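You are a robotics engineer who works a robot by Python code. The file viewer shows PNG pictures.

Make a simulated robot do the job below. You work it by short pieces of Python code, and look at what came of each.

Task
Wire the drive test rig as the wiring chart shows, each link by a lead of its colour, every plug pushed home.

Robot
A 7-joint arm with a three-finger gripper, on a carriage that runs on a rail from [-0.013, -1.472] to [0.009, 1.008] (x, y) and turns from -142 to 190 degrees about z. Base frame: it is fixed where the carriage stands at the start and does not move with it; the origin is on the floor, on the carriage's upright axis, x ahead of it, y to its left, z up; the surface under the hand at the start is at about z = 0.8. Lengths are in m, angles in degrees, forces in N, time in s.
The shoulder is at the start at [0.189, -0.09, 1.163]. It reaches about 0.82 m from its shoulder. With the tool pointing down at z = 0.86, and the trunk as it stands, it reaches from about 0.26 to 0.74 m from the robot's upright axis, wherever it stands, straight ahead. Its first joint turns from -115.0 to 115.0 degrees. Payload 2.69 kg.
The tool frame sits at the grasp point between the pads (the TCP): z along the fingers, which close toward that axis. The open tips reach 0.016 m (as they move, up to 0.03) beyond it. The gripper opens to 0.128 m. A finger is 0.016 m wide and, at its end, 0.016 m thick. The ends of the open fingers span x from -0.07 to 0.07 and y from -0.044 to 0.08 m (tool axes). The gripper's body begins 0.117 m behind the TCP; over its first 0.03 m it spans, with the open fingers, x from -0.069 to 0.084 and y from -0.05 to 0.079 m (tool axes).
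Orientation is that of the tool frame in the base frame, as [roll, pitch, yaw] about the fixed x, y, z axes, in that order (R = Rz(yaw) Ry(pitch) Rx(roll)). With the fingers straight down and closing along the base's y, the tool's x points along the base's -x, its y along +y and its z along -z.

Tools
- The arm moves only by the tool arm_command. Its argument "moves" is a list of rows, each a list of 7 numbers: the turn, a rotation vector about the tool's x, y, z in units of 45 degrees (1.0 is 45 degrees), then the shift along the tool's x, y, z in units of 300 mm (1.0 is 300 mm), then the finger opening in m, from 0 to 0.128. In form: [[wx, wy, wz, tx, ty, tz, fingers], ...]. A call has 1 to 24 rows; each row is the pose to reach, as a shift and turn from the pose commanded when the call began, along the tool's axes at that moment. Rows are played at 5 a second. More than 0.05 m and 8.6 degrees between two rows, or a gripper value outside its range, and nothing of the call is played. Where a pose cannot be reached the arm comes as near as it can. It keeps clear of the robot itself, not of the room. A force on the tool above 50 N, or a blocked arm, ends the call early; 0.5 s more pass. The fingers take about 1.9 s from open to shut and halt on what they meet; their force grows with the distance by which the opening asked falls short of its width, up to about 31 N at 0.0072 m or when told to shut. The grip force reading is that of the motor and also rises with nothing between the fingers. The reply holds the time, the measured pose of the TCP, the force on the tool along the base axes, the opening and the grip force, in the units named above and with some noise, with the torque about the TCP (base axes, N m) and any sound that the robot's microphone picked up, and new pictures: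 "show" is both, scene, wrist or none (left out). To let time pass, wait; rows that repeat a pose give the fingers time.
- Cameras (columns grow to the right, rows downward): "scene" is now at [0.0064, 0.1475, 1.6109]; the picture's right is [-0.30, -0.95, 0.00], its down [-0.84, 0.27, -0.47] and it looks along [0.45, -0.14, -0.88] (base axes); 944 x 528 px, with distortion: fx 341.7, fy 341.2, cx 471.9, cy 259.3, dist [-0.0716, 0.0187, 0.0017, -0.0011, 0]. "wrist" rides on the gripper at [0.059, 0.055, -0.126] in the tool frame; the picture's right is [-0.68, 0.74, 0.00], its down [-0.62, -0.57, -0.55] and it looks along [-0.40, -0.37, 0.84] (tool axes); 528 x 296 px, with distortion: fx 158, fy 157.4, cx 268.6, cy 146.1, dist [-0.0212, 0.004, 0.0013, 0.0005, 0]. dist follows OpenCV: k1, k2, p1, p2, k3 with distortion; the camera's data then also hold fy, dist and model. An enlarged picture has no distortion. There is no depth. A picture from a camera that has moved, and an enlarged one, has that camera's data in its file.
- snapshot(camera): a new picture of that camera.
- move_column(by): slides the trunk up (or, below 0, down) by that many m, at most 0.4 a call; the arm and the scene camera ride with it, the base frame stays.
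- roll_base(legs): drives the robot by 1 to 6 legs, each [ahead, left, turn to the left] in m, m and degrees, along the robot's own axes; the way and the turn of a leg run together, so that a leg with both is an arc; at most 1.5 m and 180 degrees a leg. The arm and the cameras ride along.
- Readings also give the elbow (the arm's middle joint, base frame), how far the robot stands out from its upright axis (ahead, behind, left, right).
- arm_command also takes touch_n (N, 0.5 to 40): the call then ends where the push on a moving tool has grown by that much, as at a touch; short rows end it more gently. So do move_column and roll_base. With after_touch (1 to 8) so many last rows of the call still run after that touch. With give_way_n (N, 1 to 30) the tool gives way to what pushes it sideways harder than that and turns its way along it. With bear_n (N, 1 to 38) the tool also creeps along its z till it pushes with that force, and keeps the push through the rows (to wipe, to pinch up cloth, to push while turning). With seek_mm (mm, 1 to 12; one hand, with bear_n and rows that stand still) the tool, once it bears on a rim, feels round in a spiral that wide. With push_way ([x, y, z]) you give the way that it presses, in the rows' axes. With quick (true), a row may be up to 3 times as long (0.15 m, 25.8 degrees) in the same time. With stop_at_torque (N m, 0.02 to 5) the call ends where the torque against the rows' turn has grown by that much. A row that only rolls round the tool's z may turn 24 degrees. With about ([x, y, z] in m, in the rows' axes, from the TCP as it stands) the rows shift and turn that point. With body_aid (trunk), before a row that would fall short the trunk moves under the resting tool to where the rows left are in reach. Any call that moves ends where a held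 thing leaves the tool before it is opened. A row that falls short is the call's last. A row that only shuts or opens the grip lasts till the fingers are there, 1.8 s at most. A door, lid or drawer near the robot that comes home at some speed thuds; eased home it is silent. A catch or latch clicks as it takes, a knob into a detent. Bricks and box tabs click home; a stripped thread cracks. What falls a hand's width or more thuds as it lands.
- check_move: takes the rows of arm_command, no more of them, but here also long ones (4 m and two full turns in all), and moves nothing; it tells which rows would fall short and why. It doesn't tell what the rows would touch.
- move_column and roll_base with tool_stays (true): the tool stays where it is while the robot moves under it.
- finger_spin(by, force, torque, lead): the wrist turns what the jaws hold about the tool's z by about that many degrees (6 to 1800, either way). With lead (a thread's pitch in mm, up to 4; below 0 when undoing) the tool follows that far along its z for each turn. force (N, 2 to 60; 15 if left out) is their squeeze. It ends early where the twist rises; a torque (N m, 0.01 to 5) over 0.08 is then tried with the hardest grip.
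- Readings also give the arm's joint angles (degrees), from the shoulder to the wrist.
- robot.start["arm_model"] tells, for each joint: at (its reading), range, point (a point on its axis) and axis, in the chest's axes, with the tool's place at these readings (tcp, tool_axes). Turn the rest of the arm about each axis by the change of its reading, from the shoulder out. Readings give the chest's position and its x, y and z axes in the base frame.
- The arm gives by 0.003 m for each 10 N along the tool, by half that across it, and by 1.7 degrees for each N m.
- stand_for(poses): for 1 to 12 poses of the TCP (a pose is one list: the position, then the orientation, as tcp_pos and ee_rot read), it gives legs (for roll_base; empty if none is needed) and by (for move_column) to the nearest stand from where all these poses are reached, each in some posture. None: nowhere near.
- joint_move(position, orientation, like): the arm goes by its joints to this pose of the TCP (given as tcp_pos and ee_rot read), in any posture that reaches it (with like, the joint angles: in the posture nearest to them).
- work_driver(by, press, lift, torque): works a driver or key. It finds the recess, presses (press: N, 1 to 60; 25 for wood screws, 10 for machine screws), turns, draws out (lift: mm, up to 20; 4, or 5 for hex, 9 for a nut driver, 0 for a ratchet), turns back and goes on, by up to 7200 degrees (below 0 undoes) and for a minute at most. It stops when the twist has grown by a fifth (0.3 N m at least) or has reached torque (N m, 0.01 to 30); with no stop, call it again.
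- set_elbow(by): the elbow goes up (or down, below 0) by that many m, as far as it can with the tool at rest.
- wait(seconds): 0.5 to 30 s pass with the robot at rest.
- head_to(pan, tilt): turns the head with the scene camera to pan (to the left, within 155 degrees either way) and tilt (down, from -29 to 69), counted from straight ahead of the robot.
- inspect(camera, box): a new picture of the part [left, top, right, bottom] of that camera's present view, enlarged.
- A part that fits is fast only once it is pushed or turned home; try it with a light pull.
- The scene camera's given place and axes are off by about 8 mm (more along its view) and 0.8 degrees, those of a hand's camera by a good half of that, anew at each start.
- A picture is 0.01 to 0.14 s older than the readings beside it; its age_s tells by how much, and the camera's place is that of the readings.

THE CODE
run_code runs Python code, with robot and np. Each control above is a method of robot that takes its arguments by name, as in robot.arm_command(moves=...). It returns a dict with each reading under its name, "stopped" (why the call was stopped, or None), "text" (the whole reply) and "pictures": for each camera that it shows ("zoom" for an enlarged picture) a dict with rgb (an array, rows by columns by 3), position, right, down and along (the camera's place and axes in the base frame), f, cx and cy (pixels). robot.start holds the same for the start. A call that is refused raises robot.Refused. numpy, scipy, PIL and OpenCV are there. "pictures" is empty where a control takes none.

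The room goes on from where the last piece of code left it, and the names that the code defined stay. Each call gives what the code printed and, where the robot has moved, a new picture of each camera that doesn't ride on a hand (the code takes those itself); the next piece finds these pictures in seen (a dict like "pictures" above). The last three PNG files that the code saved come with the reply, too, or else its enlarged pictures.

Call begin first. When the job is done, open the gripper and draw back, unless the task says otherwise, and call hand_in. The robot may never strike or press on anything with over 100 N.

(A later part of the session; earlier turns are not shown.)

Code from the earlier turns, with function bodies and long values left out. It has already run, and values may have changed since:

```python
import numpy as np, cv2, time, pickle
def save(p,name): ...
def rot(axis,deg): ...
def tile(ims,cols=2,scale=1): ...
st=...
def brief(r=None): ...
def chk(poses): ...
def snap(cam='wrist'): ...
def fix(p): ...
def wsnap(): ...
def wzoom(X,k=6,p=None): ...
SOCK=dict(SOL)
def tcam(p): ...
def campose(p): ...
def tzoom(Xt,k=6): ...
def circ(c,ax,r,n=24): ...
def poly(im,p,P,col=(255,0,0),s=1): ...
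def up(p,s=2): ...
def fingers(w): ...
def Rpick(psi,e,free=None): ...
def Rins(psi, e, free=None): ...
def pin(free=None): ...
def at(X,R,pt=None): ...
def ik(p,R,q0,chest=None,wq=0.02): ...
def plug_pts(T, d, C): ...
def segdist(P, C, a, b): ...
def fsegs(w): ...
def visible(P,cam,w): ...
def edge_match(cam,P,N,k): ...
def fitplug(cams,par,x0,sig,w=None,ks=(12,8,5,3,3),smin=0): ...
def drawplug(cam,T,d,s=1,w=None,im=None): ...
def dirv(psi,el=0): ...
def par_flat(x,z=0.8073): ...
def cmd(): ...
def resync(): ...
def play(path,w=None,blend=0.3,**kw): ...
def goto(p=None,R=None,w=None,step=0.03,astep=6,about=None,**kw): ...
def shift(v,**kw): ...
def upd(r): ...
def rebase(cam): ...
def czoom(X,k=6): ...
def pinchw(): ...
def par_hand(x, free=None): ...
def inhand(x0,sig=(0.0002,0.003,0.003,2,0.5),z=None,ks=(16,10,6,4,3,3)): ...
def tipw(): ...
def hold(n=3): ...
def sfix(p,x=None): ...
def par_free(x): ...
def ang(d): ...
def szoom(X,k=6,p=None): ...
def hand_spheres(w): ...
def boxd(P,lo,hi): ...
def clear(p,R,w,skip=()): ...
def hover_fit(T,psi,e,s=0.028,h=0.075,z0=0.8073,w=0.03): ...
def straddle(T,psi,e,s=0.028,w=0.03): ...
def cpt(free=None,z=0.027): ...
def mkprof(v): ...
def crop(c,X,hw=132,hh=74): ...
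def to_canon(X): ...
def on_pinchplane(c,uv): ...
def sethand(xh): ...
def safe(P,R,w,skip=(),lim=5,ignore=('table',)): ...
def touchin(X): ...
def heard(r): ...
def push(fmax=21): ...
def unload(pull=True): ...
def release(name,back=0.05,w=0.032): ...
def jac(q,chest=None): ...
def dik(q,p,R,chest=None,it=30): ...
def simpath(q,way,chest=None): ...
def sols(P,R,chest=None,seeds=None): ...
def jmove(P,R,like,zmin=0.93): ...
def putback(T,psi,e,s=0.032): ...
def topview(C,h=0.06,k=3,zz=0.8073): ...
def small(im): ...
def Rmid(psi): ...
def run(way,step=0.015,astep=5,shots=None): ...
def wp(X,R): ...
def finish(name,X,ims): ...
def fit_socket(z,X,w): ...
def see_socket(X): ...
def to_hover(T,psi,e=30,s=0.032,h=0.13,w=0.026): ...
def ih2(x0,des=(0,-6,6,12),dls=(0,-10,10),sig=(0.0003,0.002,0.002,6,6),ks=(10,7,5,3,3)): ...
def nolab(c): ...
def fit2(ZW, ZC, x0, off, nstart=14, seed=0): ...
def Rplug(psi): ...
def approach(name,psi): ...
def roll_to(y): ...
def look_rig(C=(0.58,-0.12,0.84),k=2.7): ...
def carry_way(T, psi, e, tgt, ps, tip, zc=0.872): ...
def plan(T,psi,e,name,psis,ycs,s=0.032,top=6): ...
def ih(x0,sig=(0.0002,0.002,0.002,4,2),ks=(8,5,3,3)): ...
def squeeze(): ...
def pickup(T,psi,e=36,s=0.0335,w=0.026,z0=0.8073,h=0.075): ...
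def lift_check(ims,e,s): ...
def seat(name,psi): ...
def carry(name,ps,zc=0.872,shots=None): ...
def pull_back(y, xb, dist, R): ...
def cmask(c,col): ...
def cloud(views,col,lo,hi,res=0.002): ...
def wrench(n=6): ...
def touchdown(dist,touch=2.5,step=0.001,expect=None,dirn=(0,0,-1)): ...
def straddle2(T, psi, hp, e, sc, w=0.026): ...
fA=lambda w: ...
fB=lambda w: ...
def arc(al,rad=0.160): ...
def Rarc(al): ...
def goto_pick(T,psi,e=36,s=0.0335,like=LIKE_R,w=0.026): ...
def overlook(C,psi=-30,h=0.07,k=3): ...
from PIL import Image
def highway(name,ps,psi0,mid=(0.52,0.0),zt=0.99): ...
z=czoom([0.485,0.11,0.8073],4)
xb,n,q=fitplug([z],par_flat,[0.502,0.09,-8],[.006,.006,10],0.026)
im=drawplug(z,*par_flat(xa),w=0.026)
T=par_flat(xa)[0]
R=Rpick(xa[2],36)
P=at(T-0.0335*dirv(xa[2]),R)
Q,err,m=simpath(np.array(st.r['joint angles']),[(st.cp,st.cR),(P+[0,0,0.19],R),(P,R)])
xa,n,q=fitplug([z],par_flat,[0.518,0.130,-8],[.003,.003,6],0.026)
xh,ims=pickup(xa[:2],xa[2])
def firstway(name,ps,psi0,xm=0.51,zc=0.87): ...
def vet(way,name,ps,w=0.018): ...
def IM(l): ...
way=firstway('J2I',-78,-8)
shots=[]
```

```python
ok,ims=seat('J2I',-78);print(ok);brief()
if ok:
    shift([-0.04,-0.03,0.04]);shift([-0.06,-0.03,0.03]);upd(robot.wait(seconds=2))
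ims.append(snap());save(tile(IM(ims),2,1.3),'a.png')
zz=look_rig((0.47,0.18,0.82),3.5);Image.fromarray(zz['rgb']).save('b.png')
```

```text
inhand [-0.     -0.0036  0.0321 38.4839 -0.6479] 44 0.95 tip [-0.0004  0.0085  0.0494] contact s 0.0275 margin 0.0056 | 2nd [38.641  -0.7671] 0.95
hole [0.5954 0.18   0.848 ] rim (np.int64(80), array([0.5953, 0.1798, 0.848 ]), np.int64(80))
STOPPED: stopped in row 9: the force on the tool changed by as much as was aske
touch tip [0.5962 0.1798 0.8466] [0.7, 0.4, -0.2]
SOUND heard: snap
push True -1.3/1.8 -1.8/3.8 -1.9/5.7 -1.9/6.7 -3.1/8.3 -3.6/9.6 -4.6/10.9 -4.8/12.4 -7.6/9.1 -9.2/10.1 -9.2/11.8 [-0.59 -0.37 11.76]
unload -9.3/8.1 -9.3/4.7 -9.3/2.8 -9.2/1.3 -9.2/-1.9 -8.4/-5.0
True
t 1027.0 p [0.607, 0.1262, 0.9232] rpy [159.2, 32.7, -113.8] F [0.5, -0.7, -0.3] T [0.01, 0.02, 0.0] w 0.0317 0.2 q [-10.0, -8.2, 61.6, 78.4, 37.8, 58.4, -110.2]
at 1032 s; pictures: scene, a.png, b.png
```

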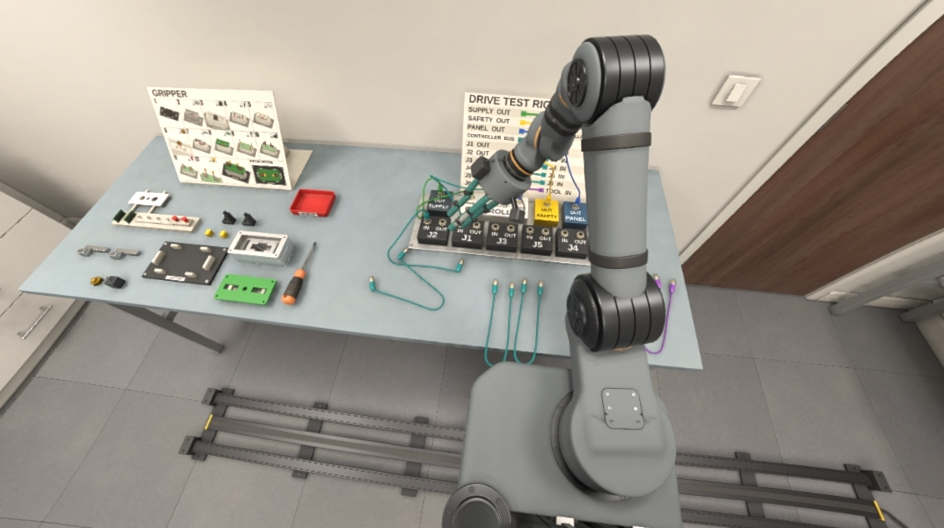

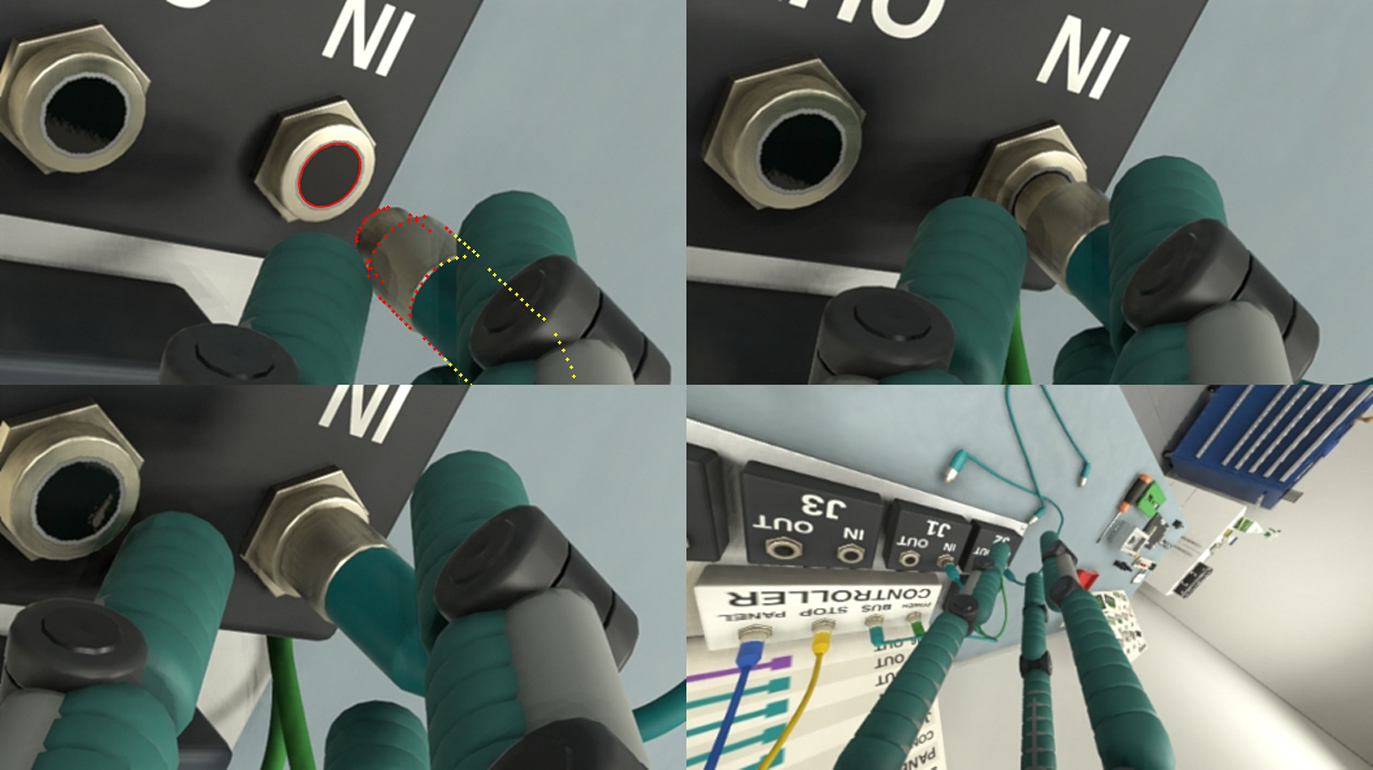

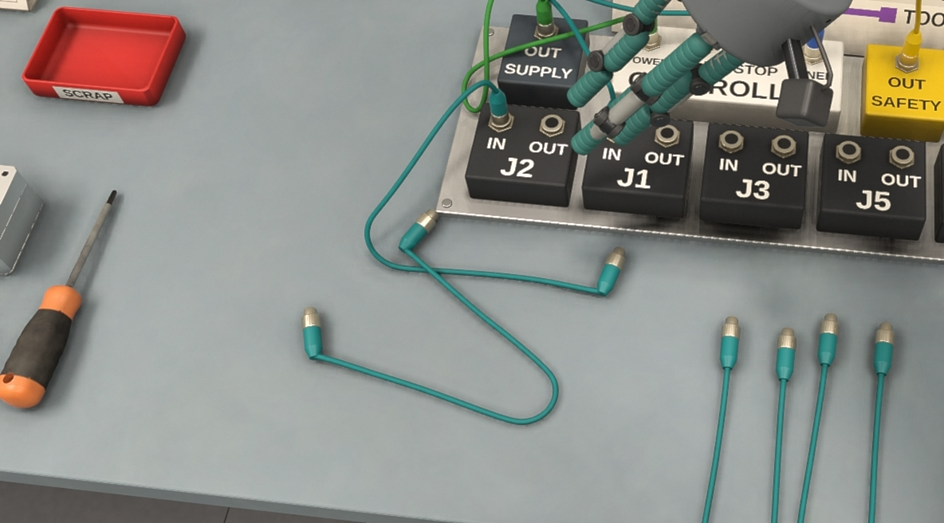

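```python
z,im=overlook((0.45,0.17),psi=-50,h=0.13,k=1.7);brief()
va=[snap(),z]
z1=czoom([0.485,0.225,0.8073],4)
best=None
for p0 in ([0.512,0.215,-35],[0.515,0.22,-40],[0.508,0.21,-30]):
    x,n,q=fitplug([z1],par_flat,p0,[.006,.006,10],0.026);print(x,n,q)
    if best is None or n*q>best[0]: best=(n*q,x)
x1r=best[1]
z2=czoom([0.48,0.08,0.8073],4)
best=None
for p0 in ([0.50,0.075,-15],[0.505,0.07,-15],[0.497,0.08,-12]):
    x,n,q=fitplug([z2],par_flat,p0,[.006,.006,10],0.026);print(x,n,q)
    if best is None or n*q>best[0]: best=(n*q,x)
x2r=best[1]
Image.fromarray(im).resize((im.shape[1]*2,im.shape[0]*2),Image.LANCZOS).save('a.png')
save(tile([drawplug(z1,*par_flat(x1r),w=0.026),drawplug(z2,*par_flat(x2r),w=0.026)],2,1.6),'b.png')
```

```text
t 1035.7 p [0.4647, 0.1941, 0.9612] rpy [180.0, 0.2, -80.2] F [-0.04, 0.2, -0.05] T [0.03, -0.01, -0.04] w 0.0259 0.1 q [-35.5, -13.4, 42.9, 92.1, -13.5, 52.3, -66.2]
[  0.5193   0.2213 -11.3993] 37 0.7297297297297297
[  0.5172   0.218  -46.6368] 54 0.5370370370370371
[  0.509    0.2177 -25.1644] 17 0.7647058823529411
[  0.503    0.0697 -19.2844] 46 0.5869565217391305
[  0.5025   0.0668 -13.528 ] 88 0.9204545454545454
[  0.4976   0.0832 -11.2368] 21 0.9047619047619048
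at 1036 s; pictures: scene, a.png, b.png
```

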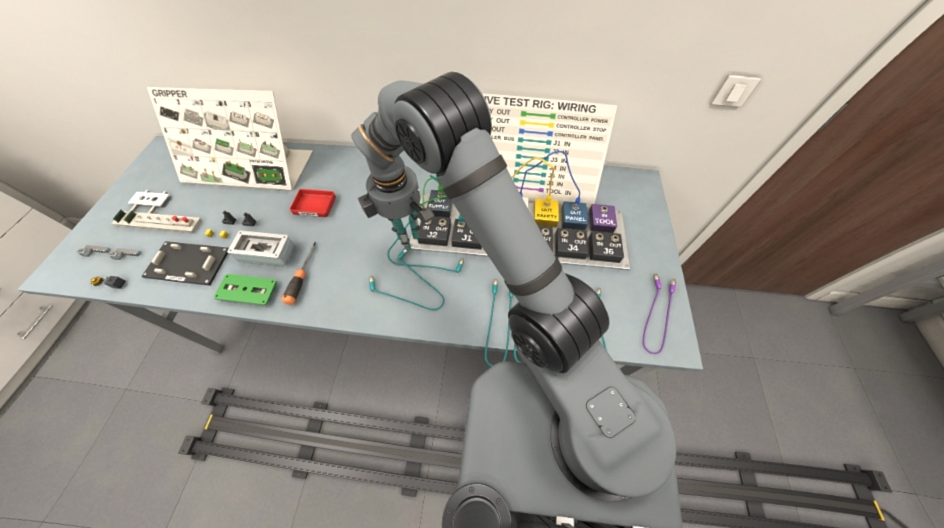

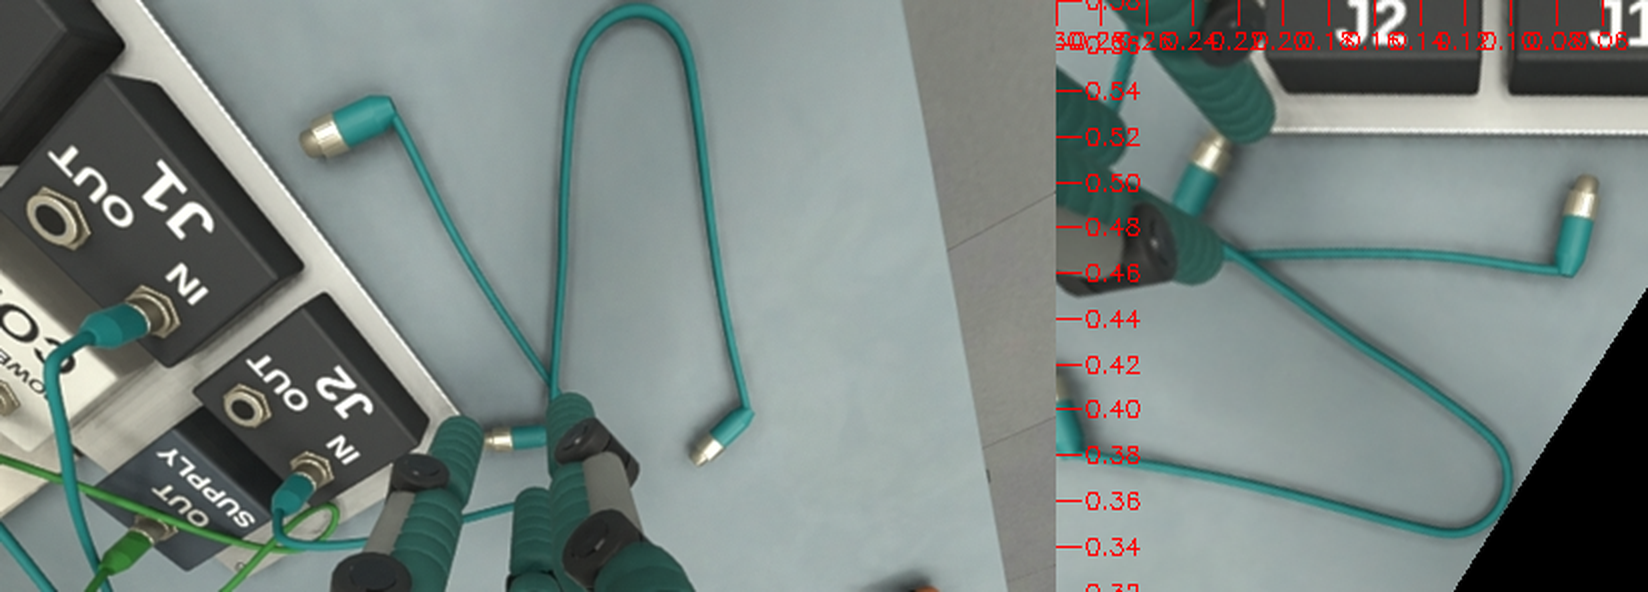

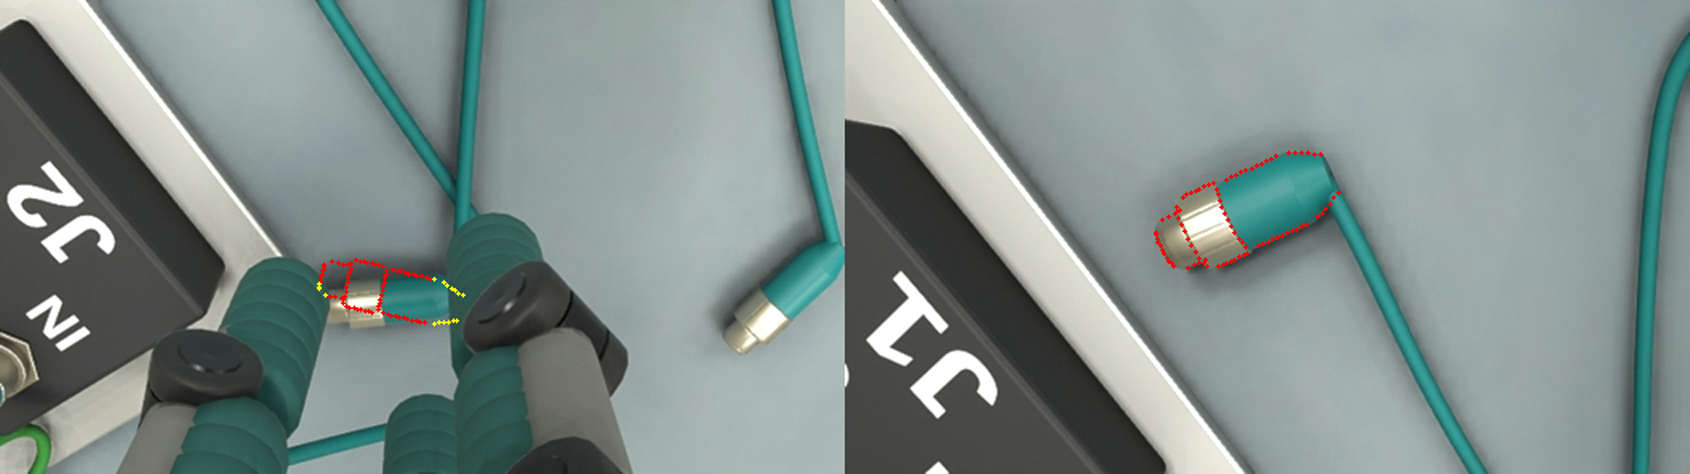

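```python
shift([0.0,0.09,0.0]);hold(3);v1=czoom([0.50,0.24,0.82],2.5)
shift([-0.09,0.02,0.0]);hold(3);v2=czoom([0.50,0.24,0.82],2.5)
shift([0.16,0.02,0.02]);hold(3);v3=czoom([0.50,0.24,0.82],2.5)
best=None
for p0 in ([0.520,0.226,-33],[0.522,0.222,-30],[0.517,0.228,-36]):
    x,n,q=fitplug([v1,v2],par_flat,p0,[.004,.004,8],0.026);print(x,n,q)
    if best is None or n*q>best[0]: best=(n*q,x)
x1r=best[1]
save(tile([drawplug(v,*par_flat(x1r),w=0.026) for v in (v1,v2,v3)],2,1.5),'a.png');brief()
```

```text
head pan, tilt: [7.1, 58.9]
goto off by 0.0368 0.2
[  0.5226   0.2285 -26.6694] 179 0.8379888268156425
[  0.5227   0.2285 -26.4265] 179 0.8547486033519553
[  0.5227   0.2286 -26.221 ] 179 0.8156424581005587
t 1041.8 p [0.4995, 0.3167, 0.9764] rpy [179.9, 0.1, -80.2] F [0.1, -0.17, 0.29] T [-0.01, 0.01, 0.02] w 0.0259 0.1 q [-53.7, 3.9, 77.0, 15.7, -33.3, 105.7, -84.7]
at 1042 s; pictures: scene, a.png
```

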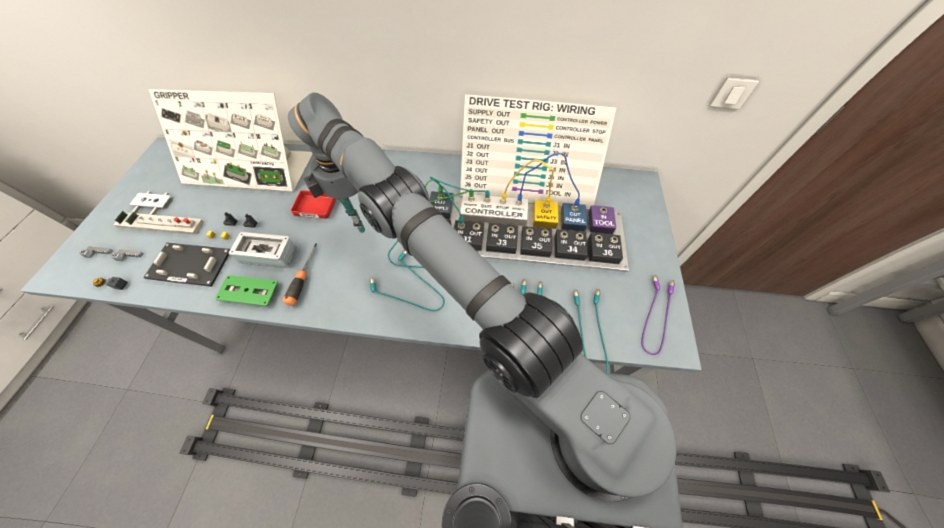

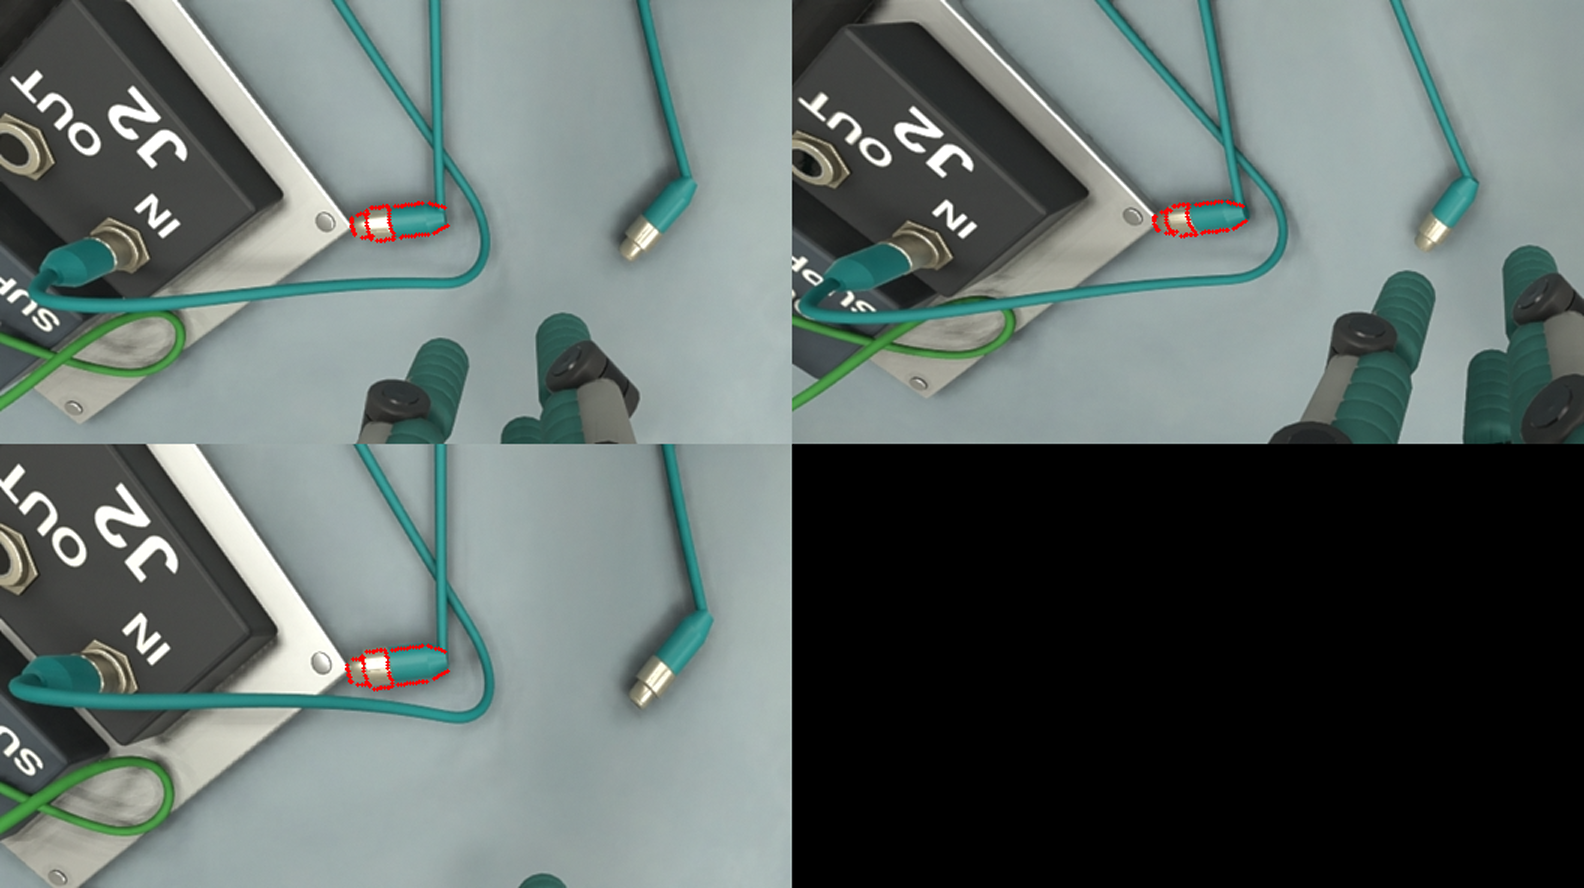

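```python
resync();goto(np.array([0.42,0.24,1.04]),Rins(-40,0));roll_to(-0.09)
T,d=par_flat(x1r);psi=x1r[2]
R=Rpick(psi,52);P=at(T-0.029*d,R)
Q,err,m=simpath(np.array(st.r['joint angles']),[(st.cp,st.cR),(P+[0,0,0.17],R),(P,R)]);print(np.round(Q[-1]),err,m.min(),np.abs(Q[:,5]).min())
print(clear(P+[0,0,0.0045],R,0.024))
assert to_hover(T,psi,e=52,s=0.029,h=0.16,w=0.024)
x,n,q,i1=hover_fit(T,psi,52,s=0.029,h=0.085,w=0.024)
assert q>0.7 and np.linalg.norm(x[:2]-T[:2])<0.004
T,d=par_flat(x);psi=x[2]
bad=safe(at(T-0.029*d+[0,0,0.0045],R),R,0.024,ignore=('table',),lim=3);print(bad)
ims=[i1]
if not bad: ims.append(straddle2(T,psi,psi,52,0.024,w=0.024))
brief();ims.append(snap())
save(tile(IM(ims),2,1.4),'a.png')
```

```text
[-0.0039, -0.0965, -1.1]
[-112.   72.   76.   76.  -85.   41.  -29.] 0.00019850667936131572 0.0 41.168376900897826
{'table': (6, 0), 'plate': (18, 0)}
t 1046.7 p [0.4909, 0.2434, 0.991] rpy [-158.8, -32.1, -62.6] F [0.6, 0.6, 0.3] T [-0.02, -0.01, -0.02] w 0.024 0.1 q [-113.1, 73.1, 52.4, 84.6, -70.4, 47.9, -52.7]
fit [  0.5214   0.2278 -26.4153] 86 0.9069767441860465
{}
STOPPED: stopped in row 21: the force on the tool changed by as much as was ask
pinch rel [0.0001 0.0002 0.0033]
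t 1055.2 p [0.4895, 0.2439, 0.8332] rpy [-158.7, -32.2, -62.6] F [-0.8, 0.1, 0.8] T [0.01, -0.02, 0.03] w 0.024 0.0 q [-112.7, 72.6, 76.9, 74.4, -85.2, 41.2, -29.5]
at 1055 s; pictures: scene, a.png
```

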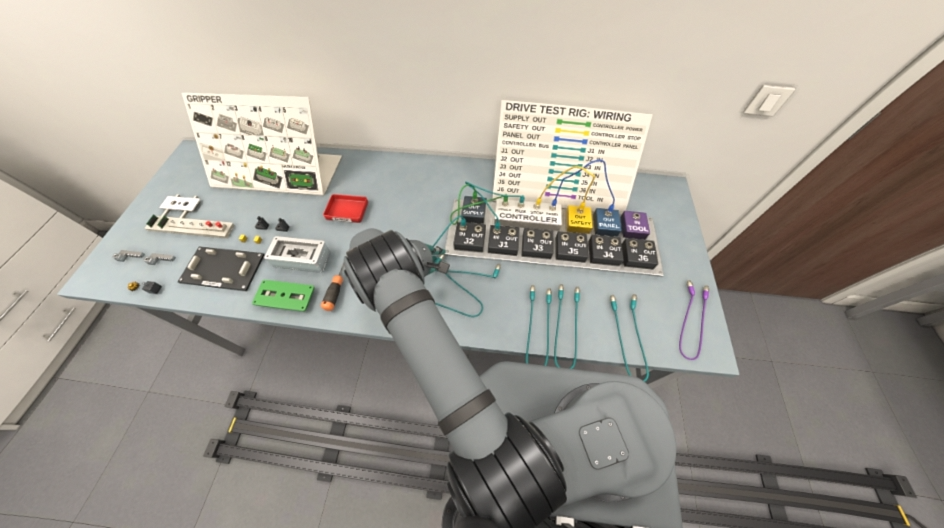

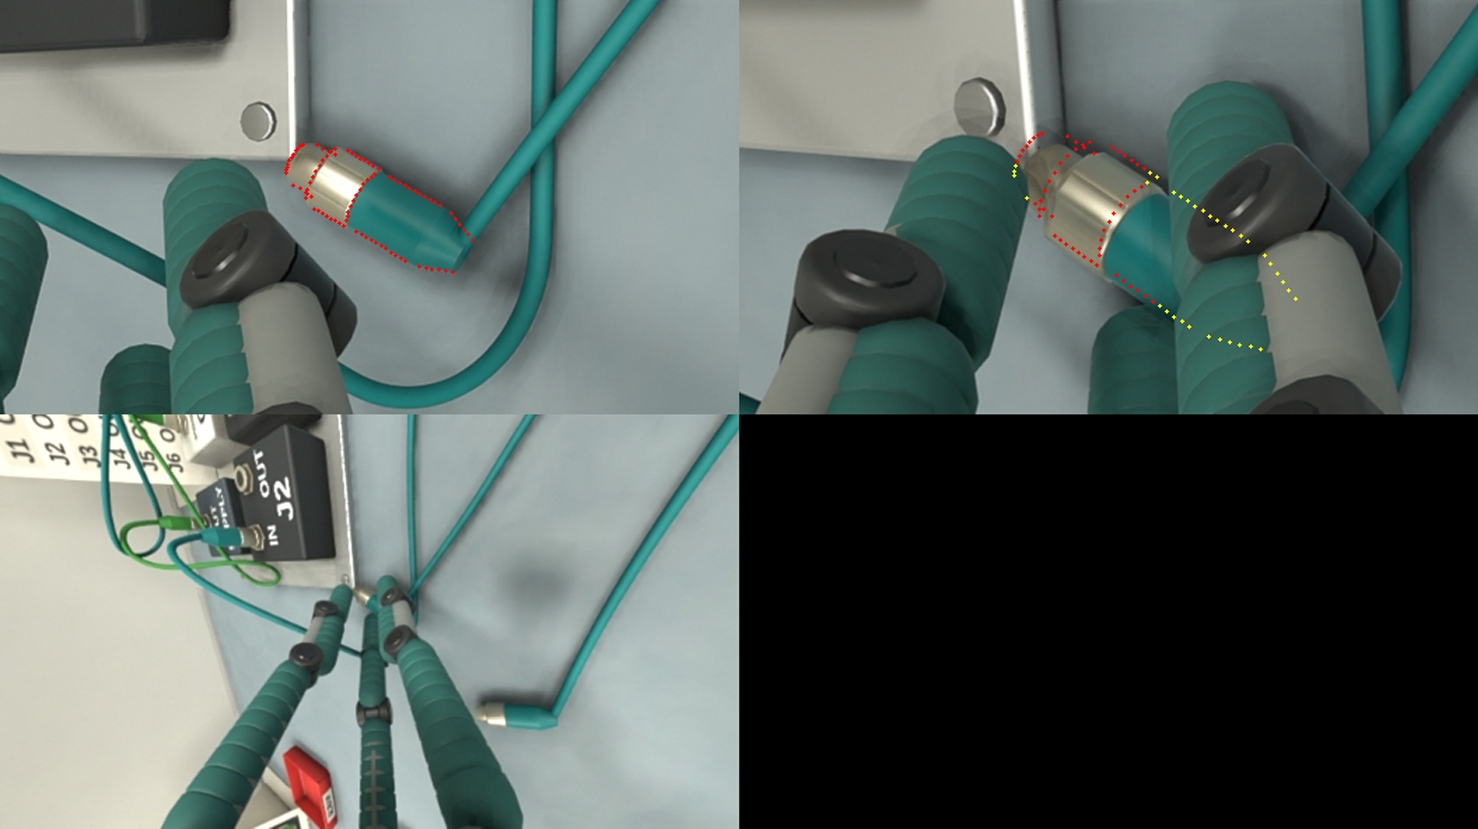

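```python
r=squeeze()
assert 0.015<r['gripper_width']<0.021
P0=st.cp.copy();R0=st.cR.copy()
Tn=np.array([0.435,0.195,0.8073]);pn=5
dR=rot([0,0,1],pn-psi);Pn=Tn+dR@(P0-T);Rn=dR@R0
way=[(P0+[0,0,0.05],R0),(Pn+[0,0,0.05],Rn),(Pn+[0,0,0.012],Rn)]
c=chk(way+[(Pn,Rn)])['text'];print(c[:300])
shift([0,0,0.05],step=0.006);hold(2);i1=snap()
if 'every row' in c:
    goto(*way[1],about=pin(),step=0.012,astep=4);hold(2);i2=snap()
    goto(*way[2],step=0.008);brief()
    save(tile(IM([i1,i2,snap()]),2,1.4),'a.png')
```

```text
STOPPED: stopped in row 5: the force on the tool changed by as much as was aske
w 0.0181 30.8 touch z 0.8106 [-2.15, -0.55, 4.71] [-0.96, 0.5, 2.58]
every row is in reach
t 1068.5 p [0.3999, 0.1913, 0.8462] rpy [-158.7, -32.2, -31.1] F [-0.4, -0.6, 3.6] T [-0.02, -0.08, 0.0] w 0.0181 30.6 q [-5.6, -82.7, 65.0, 126.9, -124.4, 47.8, 35.5]
at 1068 s; pictures: scene, a.png
```

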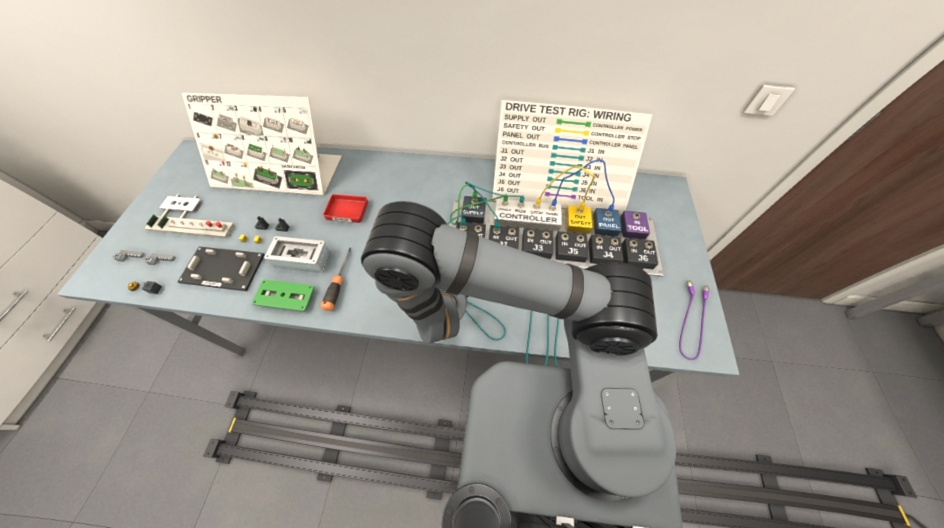

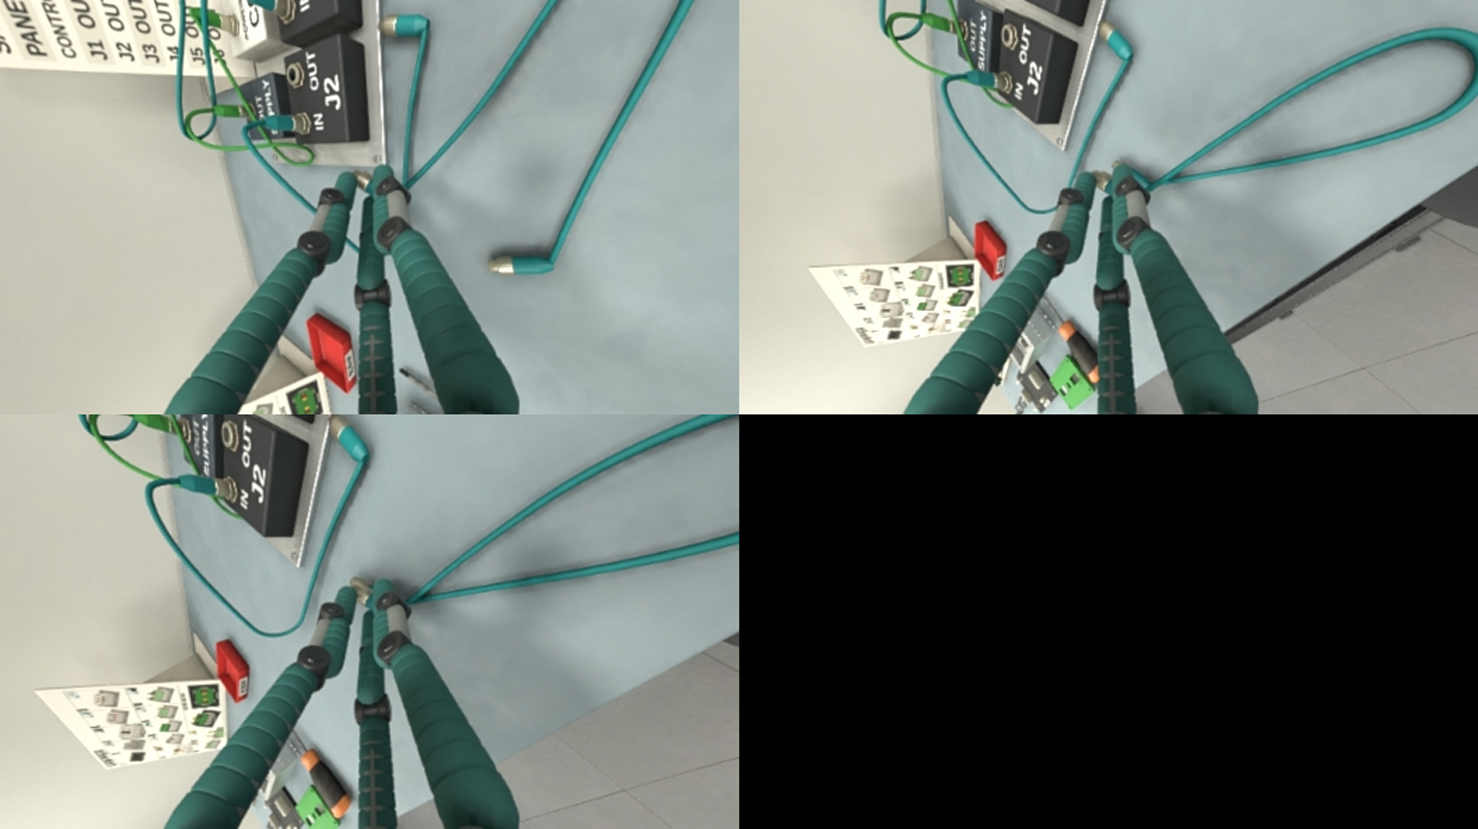

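```python
shift([0,0,0.03],step=0.006);shift([-0.05,0.0,0.0],step=0.008);upd(robot.wait(seconds=2));brief()
z,o=topview((0.41,0.18),0.1,2)
im=np.hstack([z['rgb'],o[:296]]);Image.fromarray(im).resize((im.shape[1]*2,im.shape[0]*2),Image.LANCZOS).save('a.png')
save(up(snap(),2),'b.png')
```

```text
t 1073.8 p [0.3483, 0.1903, 0.8734] rpy [-158.7, -32.2, -31.1] F [-0.06, 0.04, -0.15] T [0.0, 0.02, 0.02] w 0.0181 30.8 q [-11.3, -88.0, 59.0, 133.6, -114.6, 45.4, 38.4]
at 1074 s; pictures: scene, a.png, b.png
```

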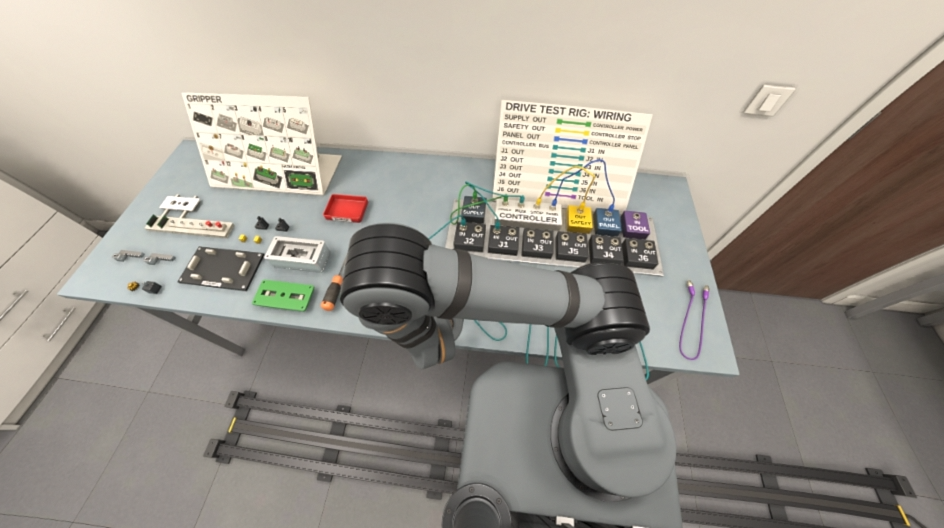

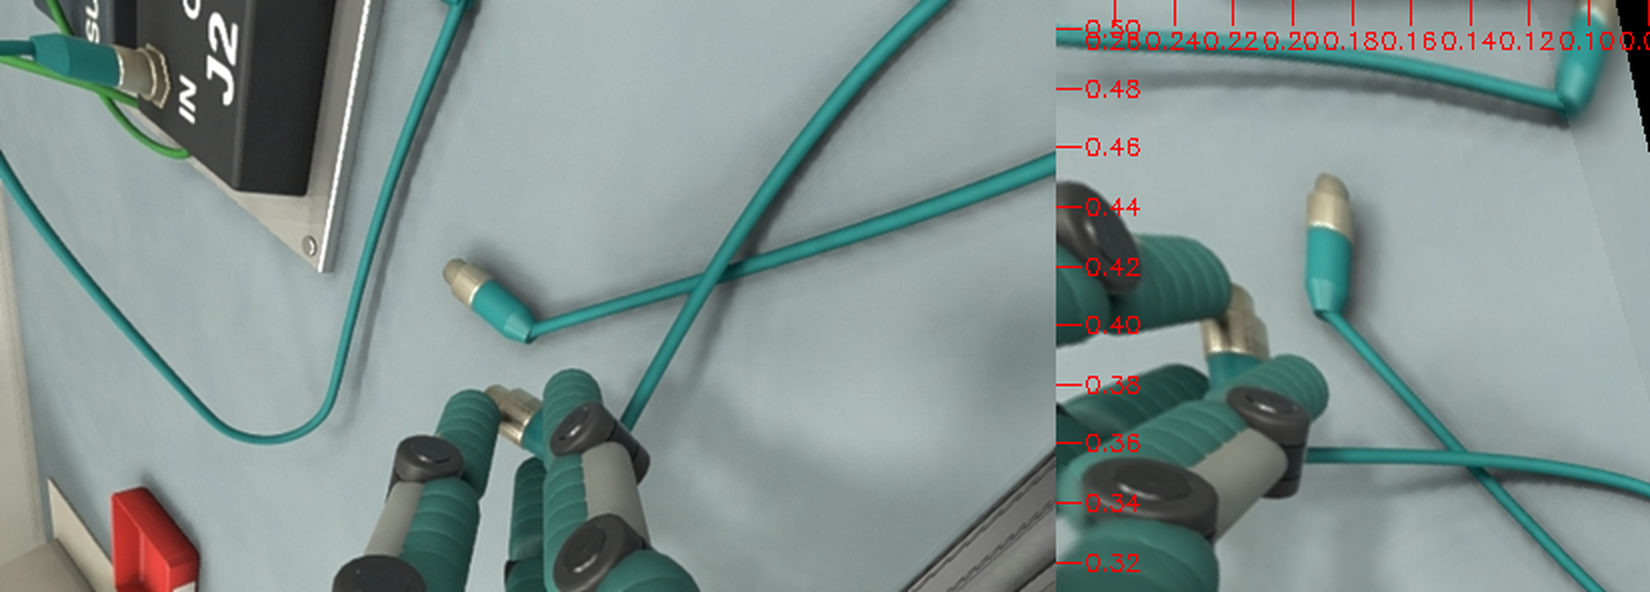

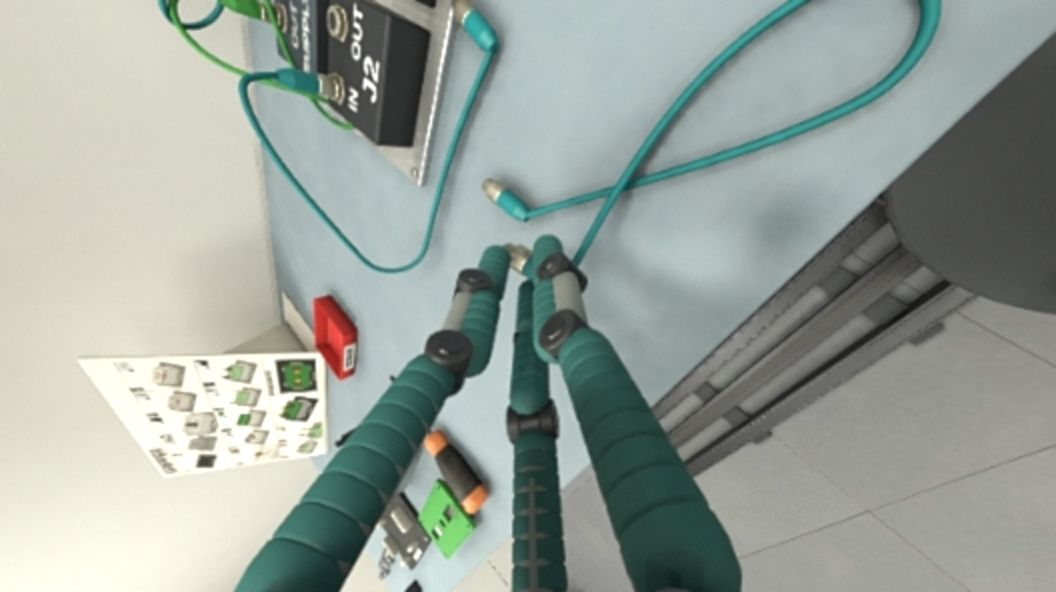

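```python
roll_to_=None
Tn=np.array([0.42,0.115,0.8073]);pn=15
dR=rot([0,0,1],pn-psi);Pn=Tn+dR@(P0-T);Rn=dR@R0
print(chk([(Pn+[0,0,0.035],Rn),(Pn,Rn)])['text'][:400])
Tn=np.array([0.42,0.115,0.8073]);pn=0
dR=rot([0,0,1],pn-psi);Pn=Tn+dR@(P0-T);Rn=dR@R0
c=chk([(Pn+[0,0,0.035],Rn),(Pn,Rn)])['text'];print(c[:400])
if 'every row' in c:
    goto(Pn+[0,0,0.035],Rn,about=pin(),step=0.008);upd(robot.wait(seconds=2));brief()
z,o=topview((0.41,0.14),0.1,2)
im=np.hstack([z['rgb'],o[:296]]);Image.fromarray(im).resize((im.shape[1]*2,im.shape[0]*2),Image.LANCZOS).save('a.png')
save(up(snap(),2),'b.png')
```

```text
would fall short: row 1, 2 (row 1: the arm would meet the robot's body; short by 0.049 m and 5.0 degrees; another posture of the arm reaches the last pose; with body_aid the robot looks for a place from which the rows are in reach)
every row is in reach
t 1078.5 p [0.3857, 0.1149, 0.867] rpy [-158.5, -32.1, -36.1] F [0.0, 0.18, -0.24] T [-0.01, -0.03, -0.01] w 0.0181 31.5 q [4.2, -95.7, 61.3, 137.6, -125.3, 48.7, 46.7]
at 1078 s; pictures: scene, a.png, b.png
```

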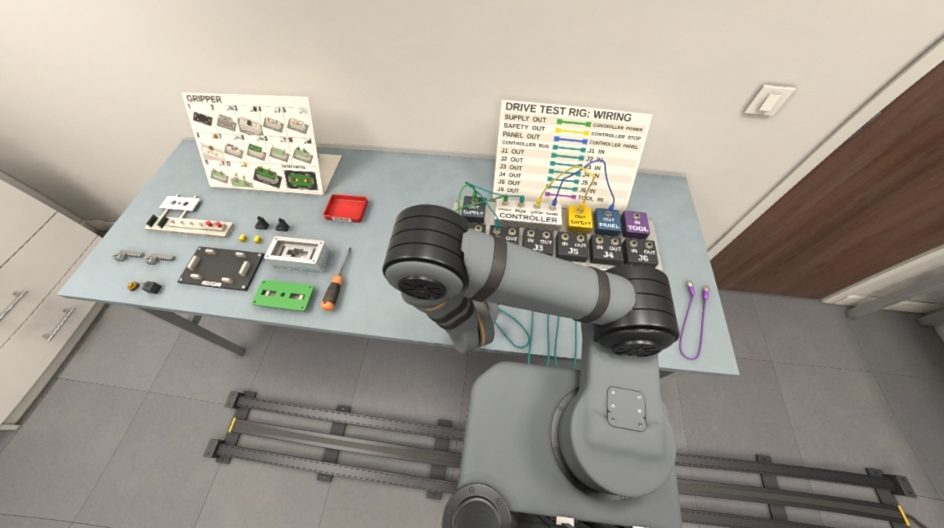

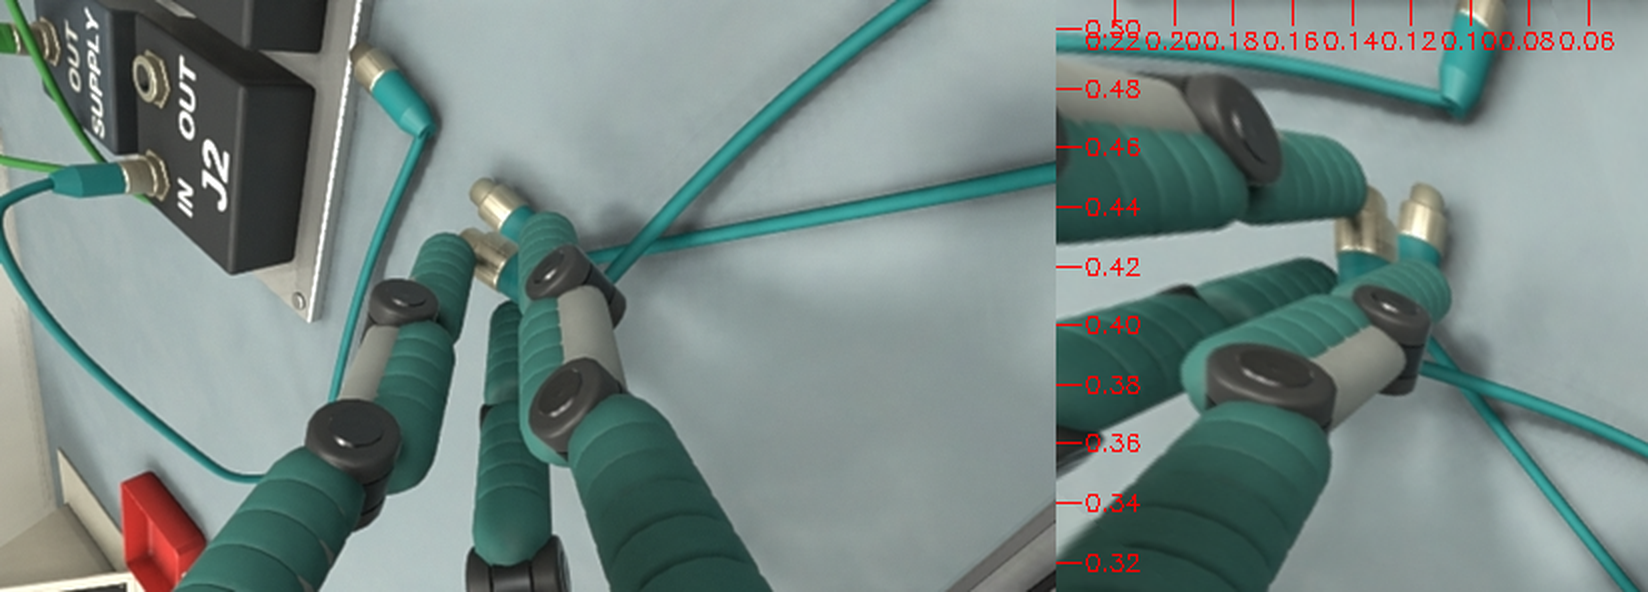

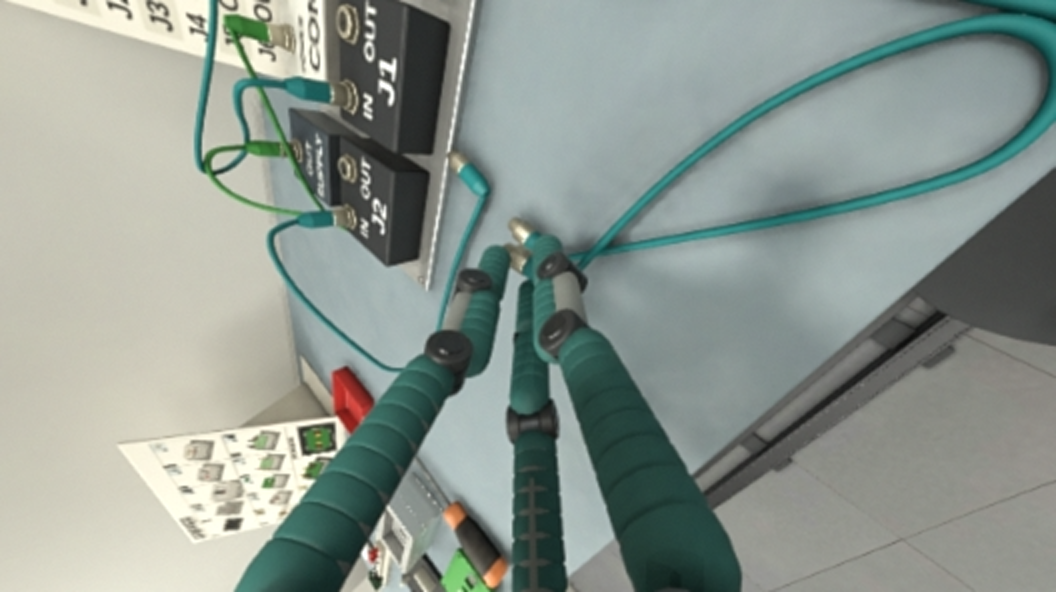

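```python
Tn=np.array([0.44,0.20,0.8073]);pn=-50
dR=rot([0,0,1],pn-psi);Pn=Tn+dR@(P0-T);Rn=dR@R0
c=chk([(Pn+[0,0,0.035],Rn),(Pn,Rn)])['text'];print(c[:400])
if 'every row' in c:
    goto(Pn+[0,0,0.035],Rn,about=pin(),step=0.008,astep=4);upd(robot.wait(seconds=2));brief()
z,o=topview((0.40,0.22),0.1,2)
im=np.hstack([z['rgb'],o[:296]]);Image.fromarray(im).resize((im.shape[1]*2,im.shape[0]*2),Image.LANCZOS).save('a.png')
save(up(snap(),2),'b.png')
```

```text
every row is in reach
t 1083.8 p [0.4166, 0.228, 0.8662] rpy [-158.7, -32.0, -86.1] F [-0.13, -0.06, -0.31] T [0.0, -0.01, 0.0] w 0.0181 31.0 q [-40.6, -31.0, 65.3, 97.5, -60.2, 56.5, -4.9]
at 1084 s; pictures: scene, a.png, b.png
```

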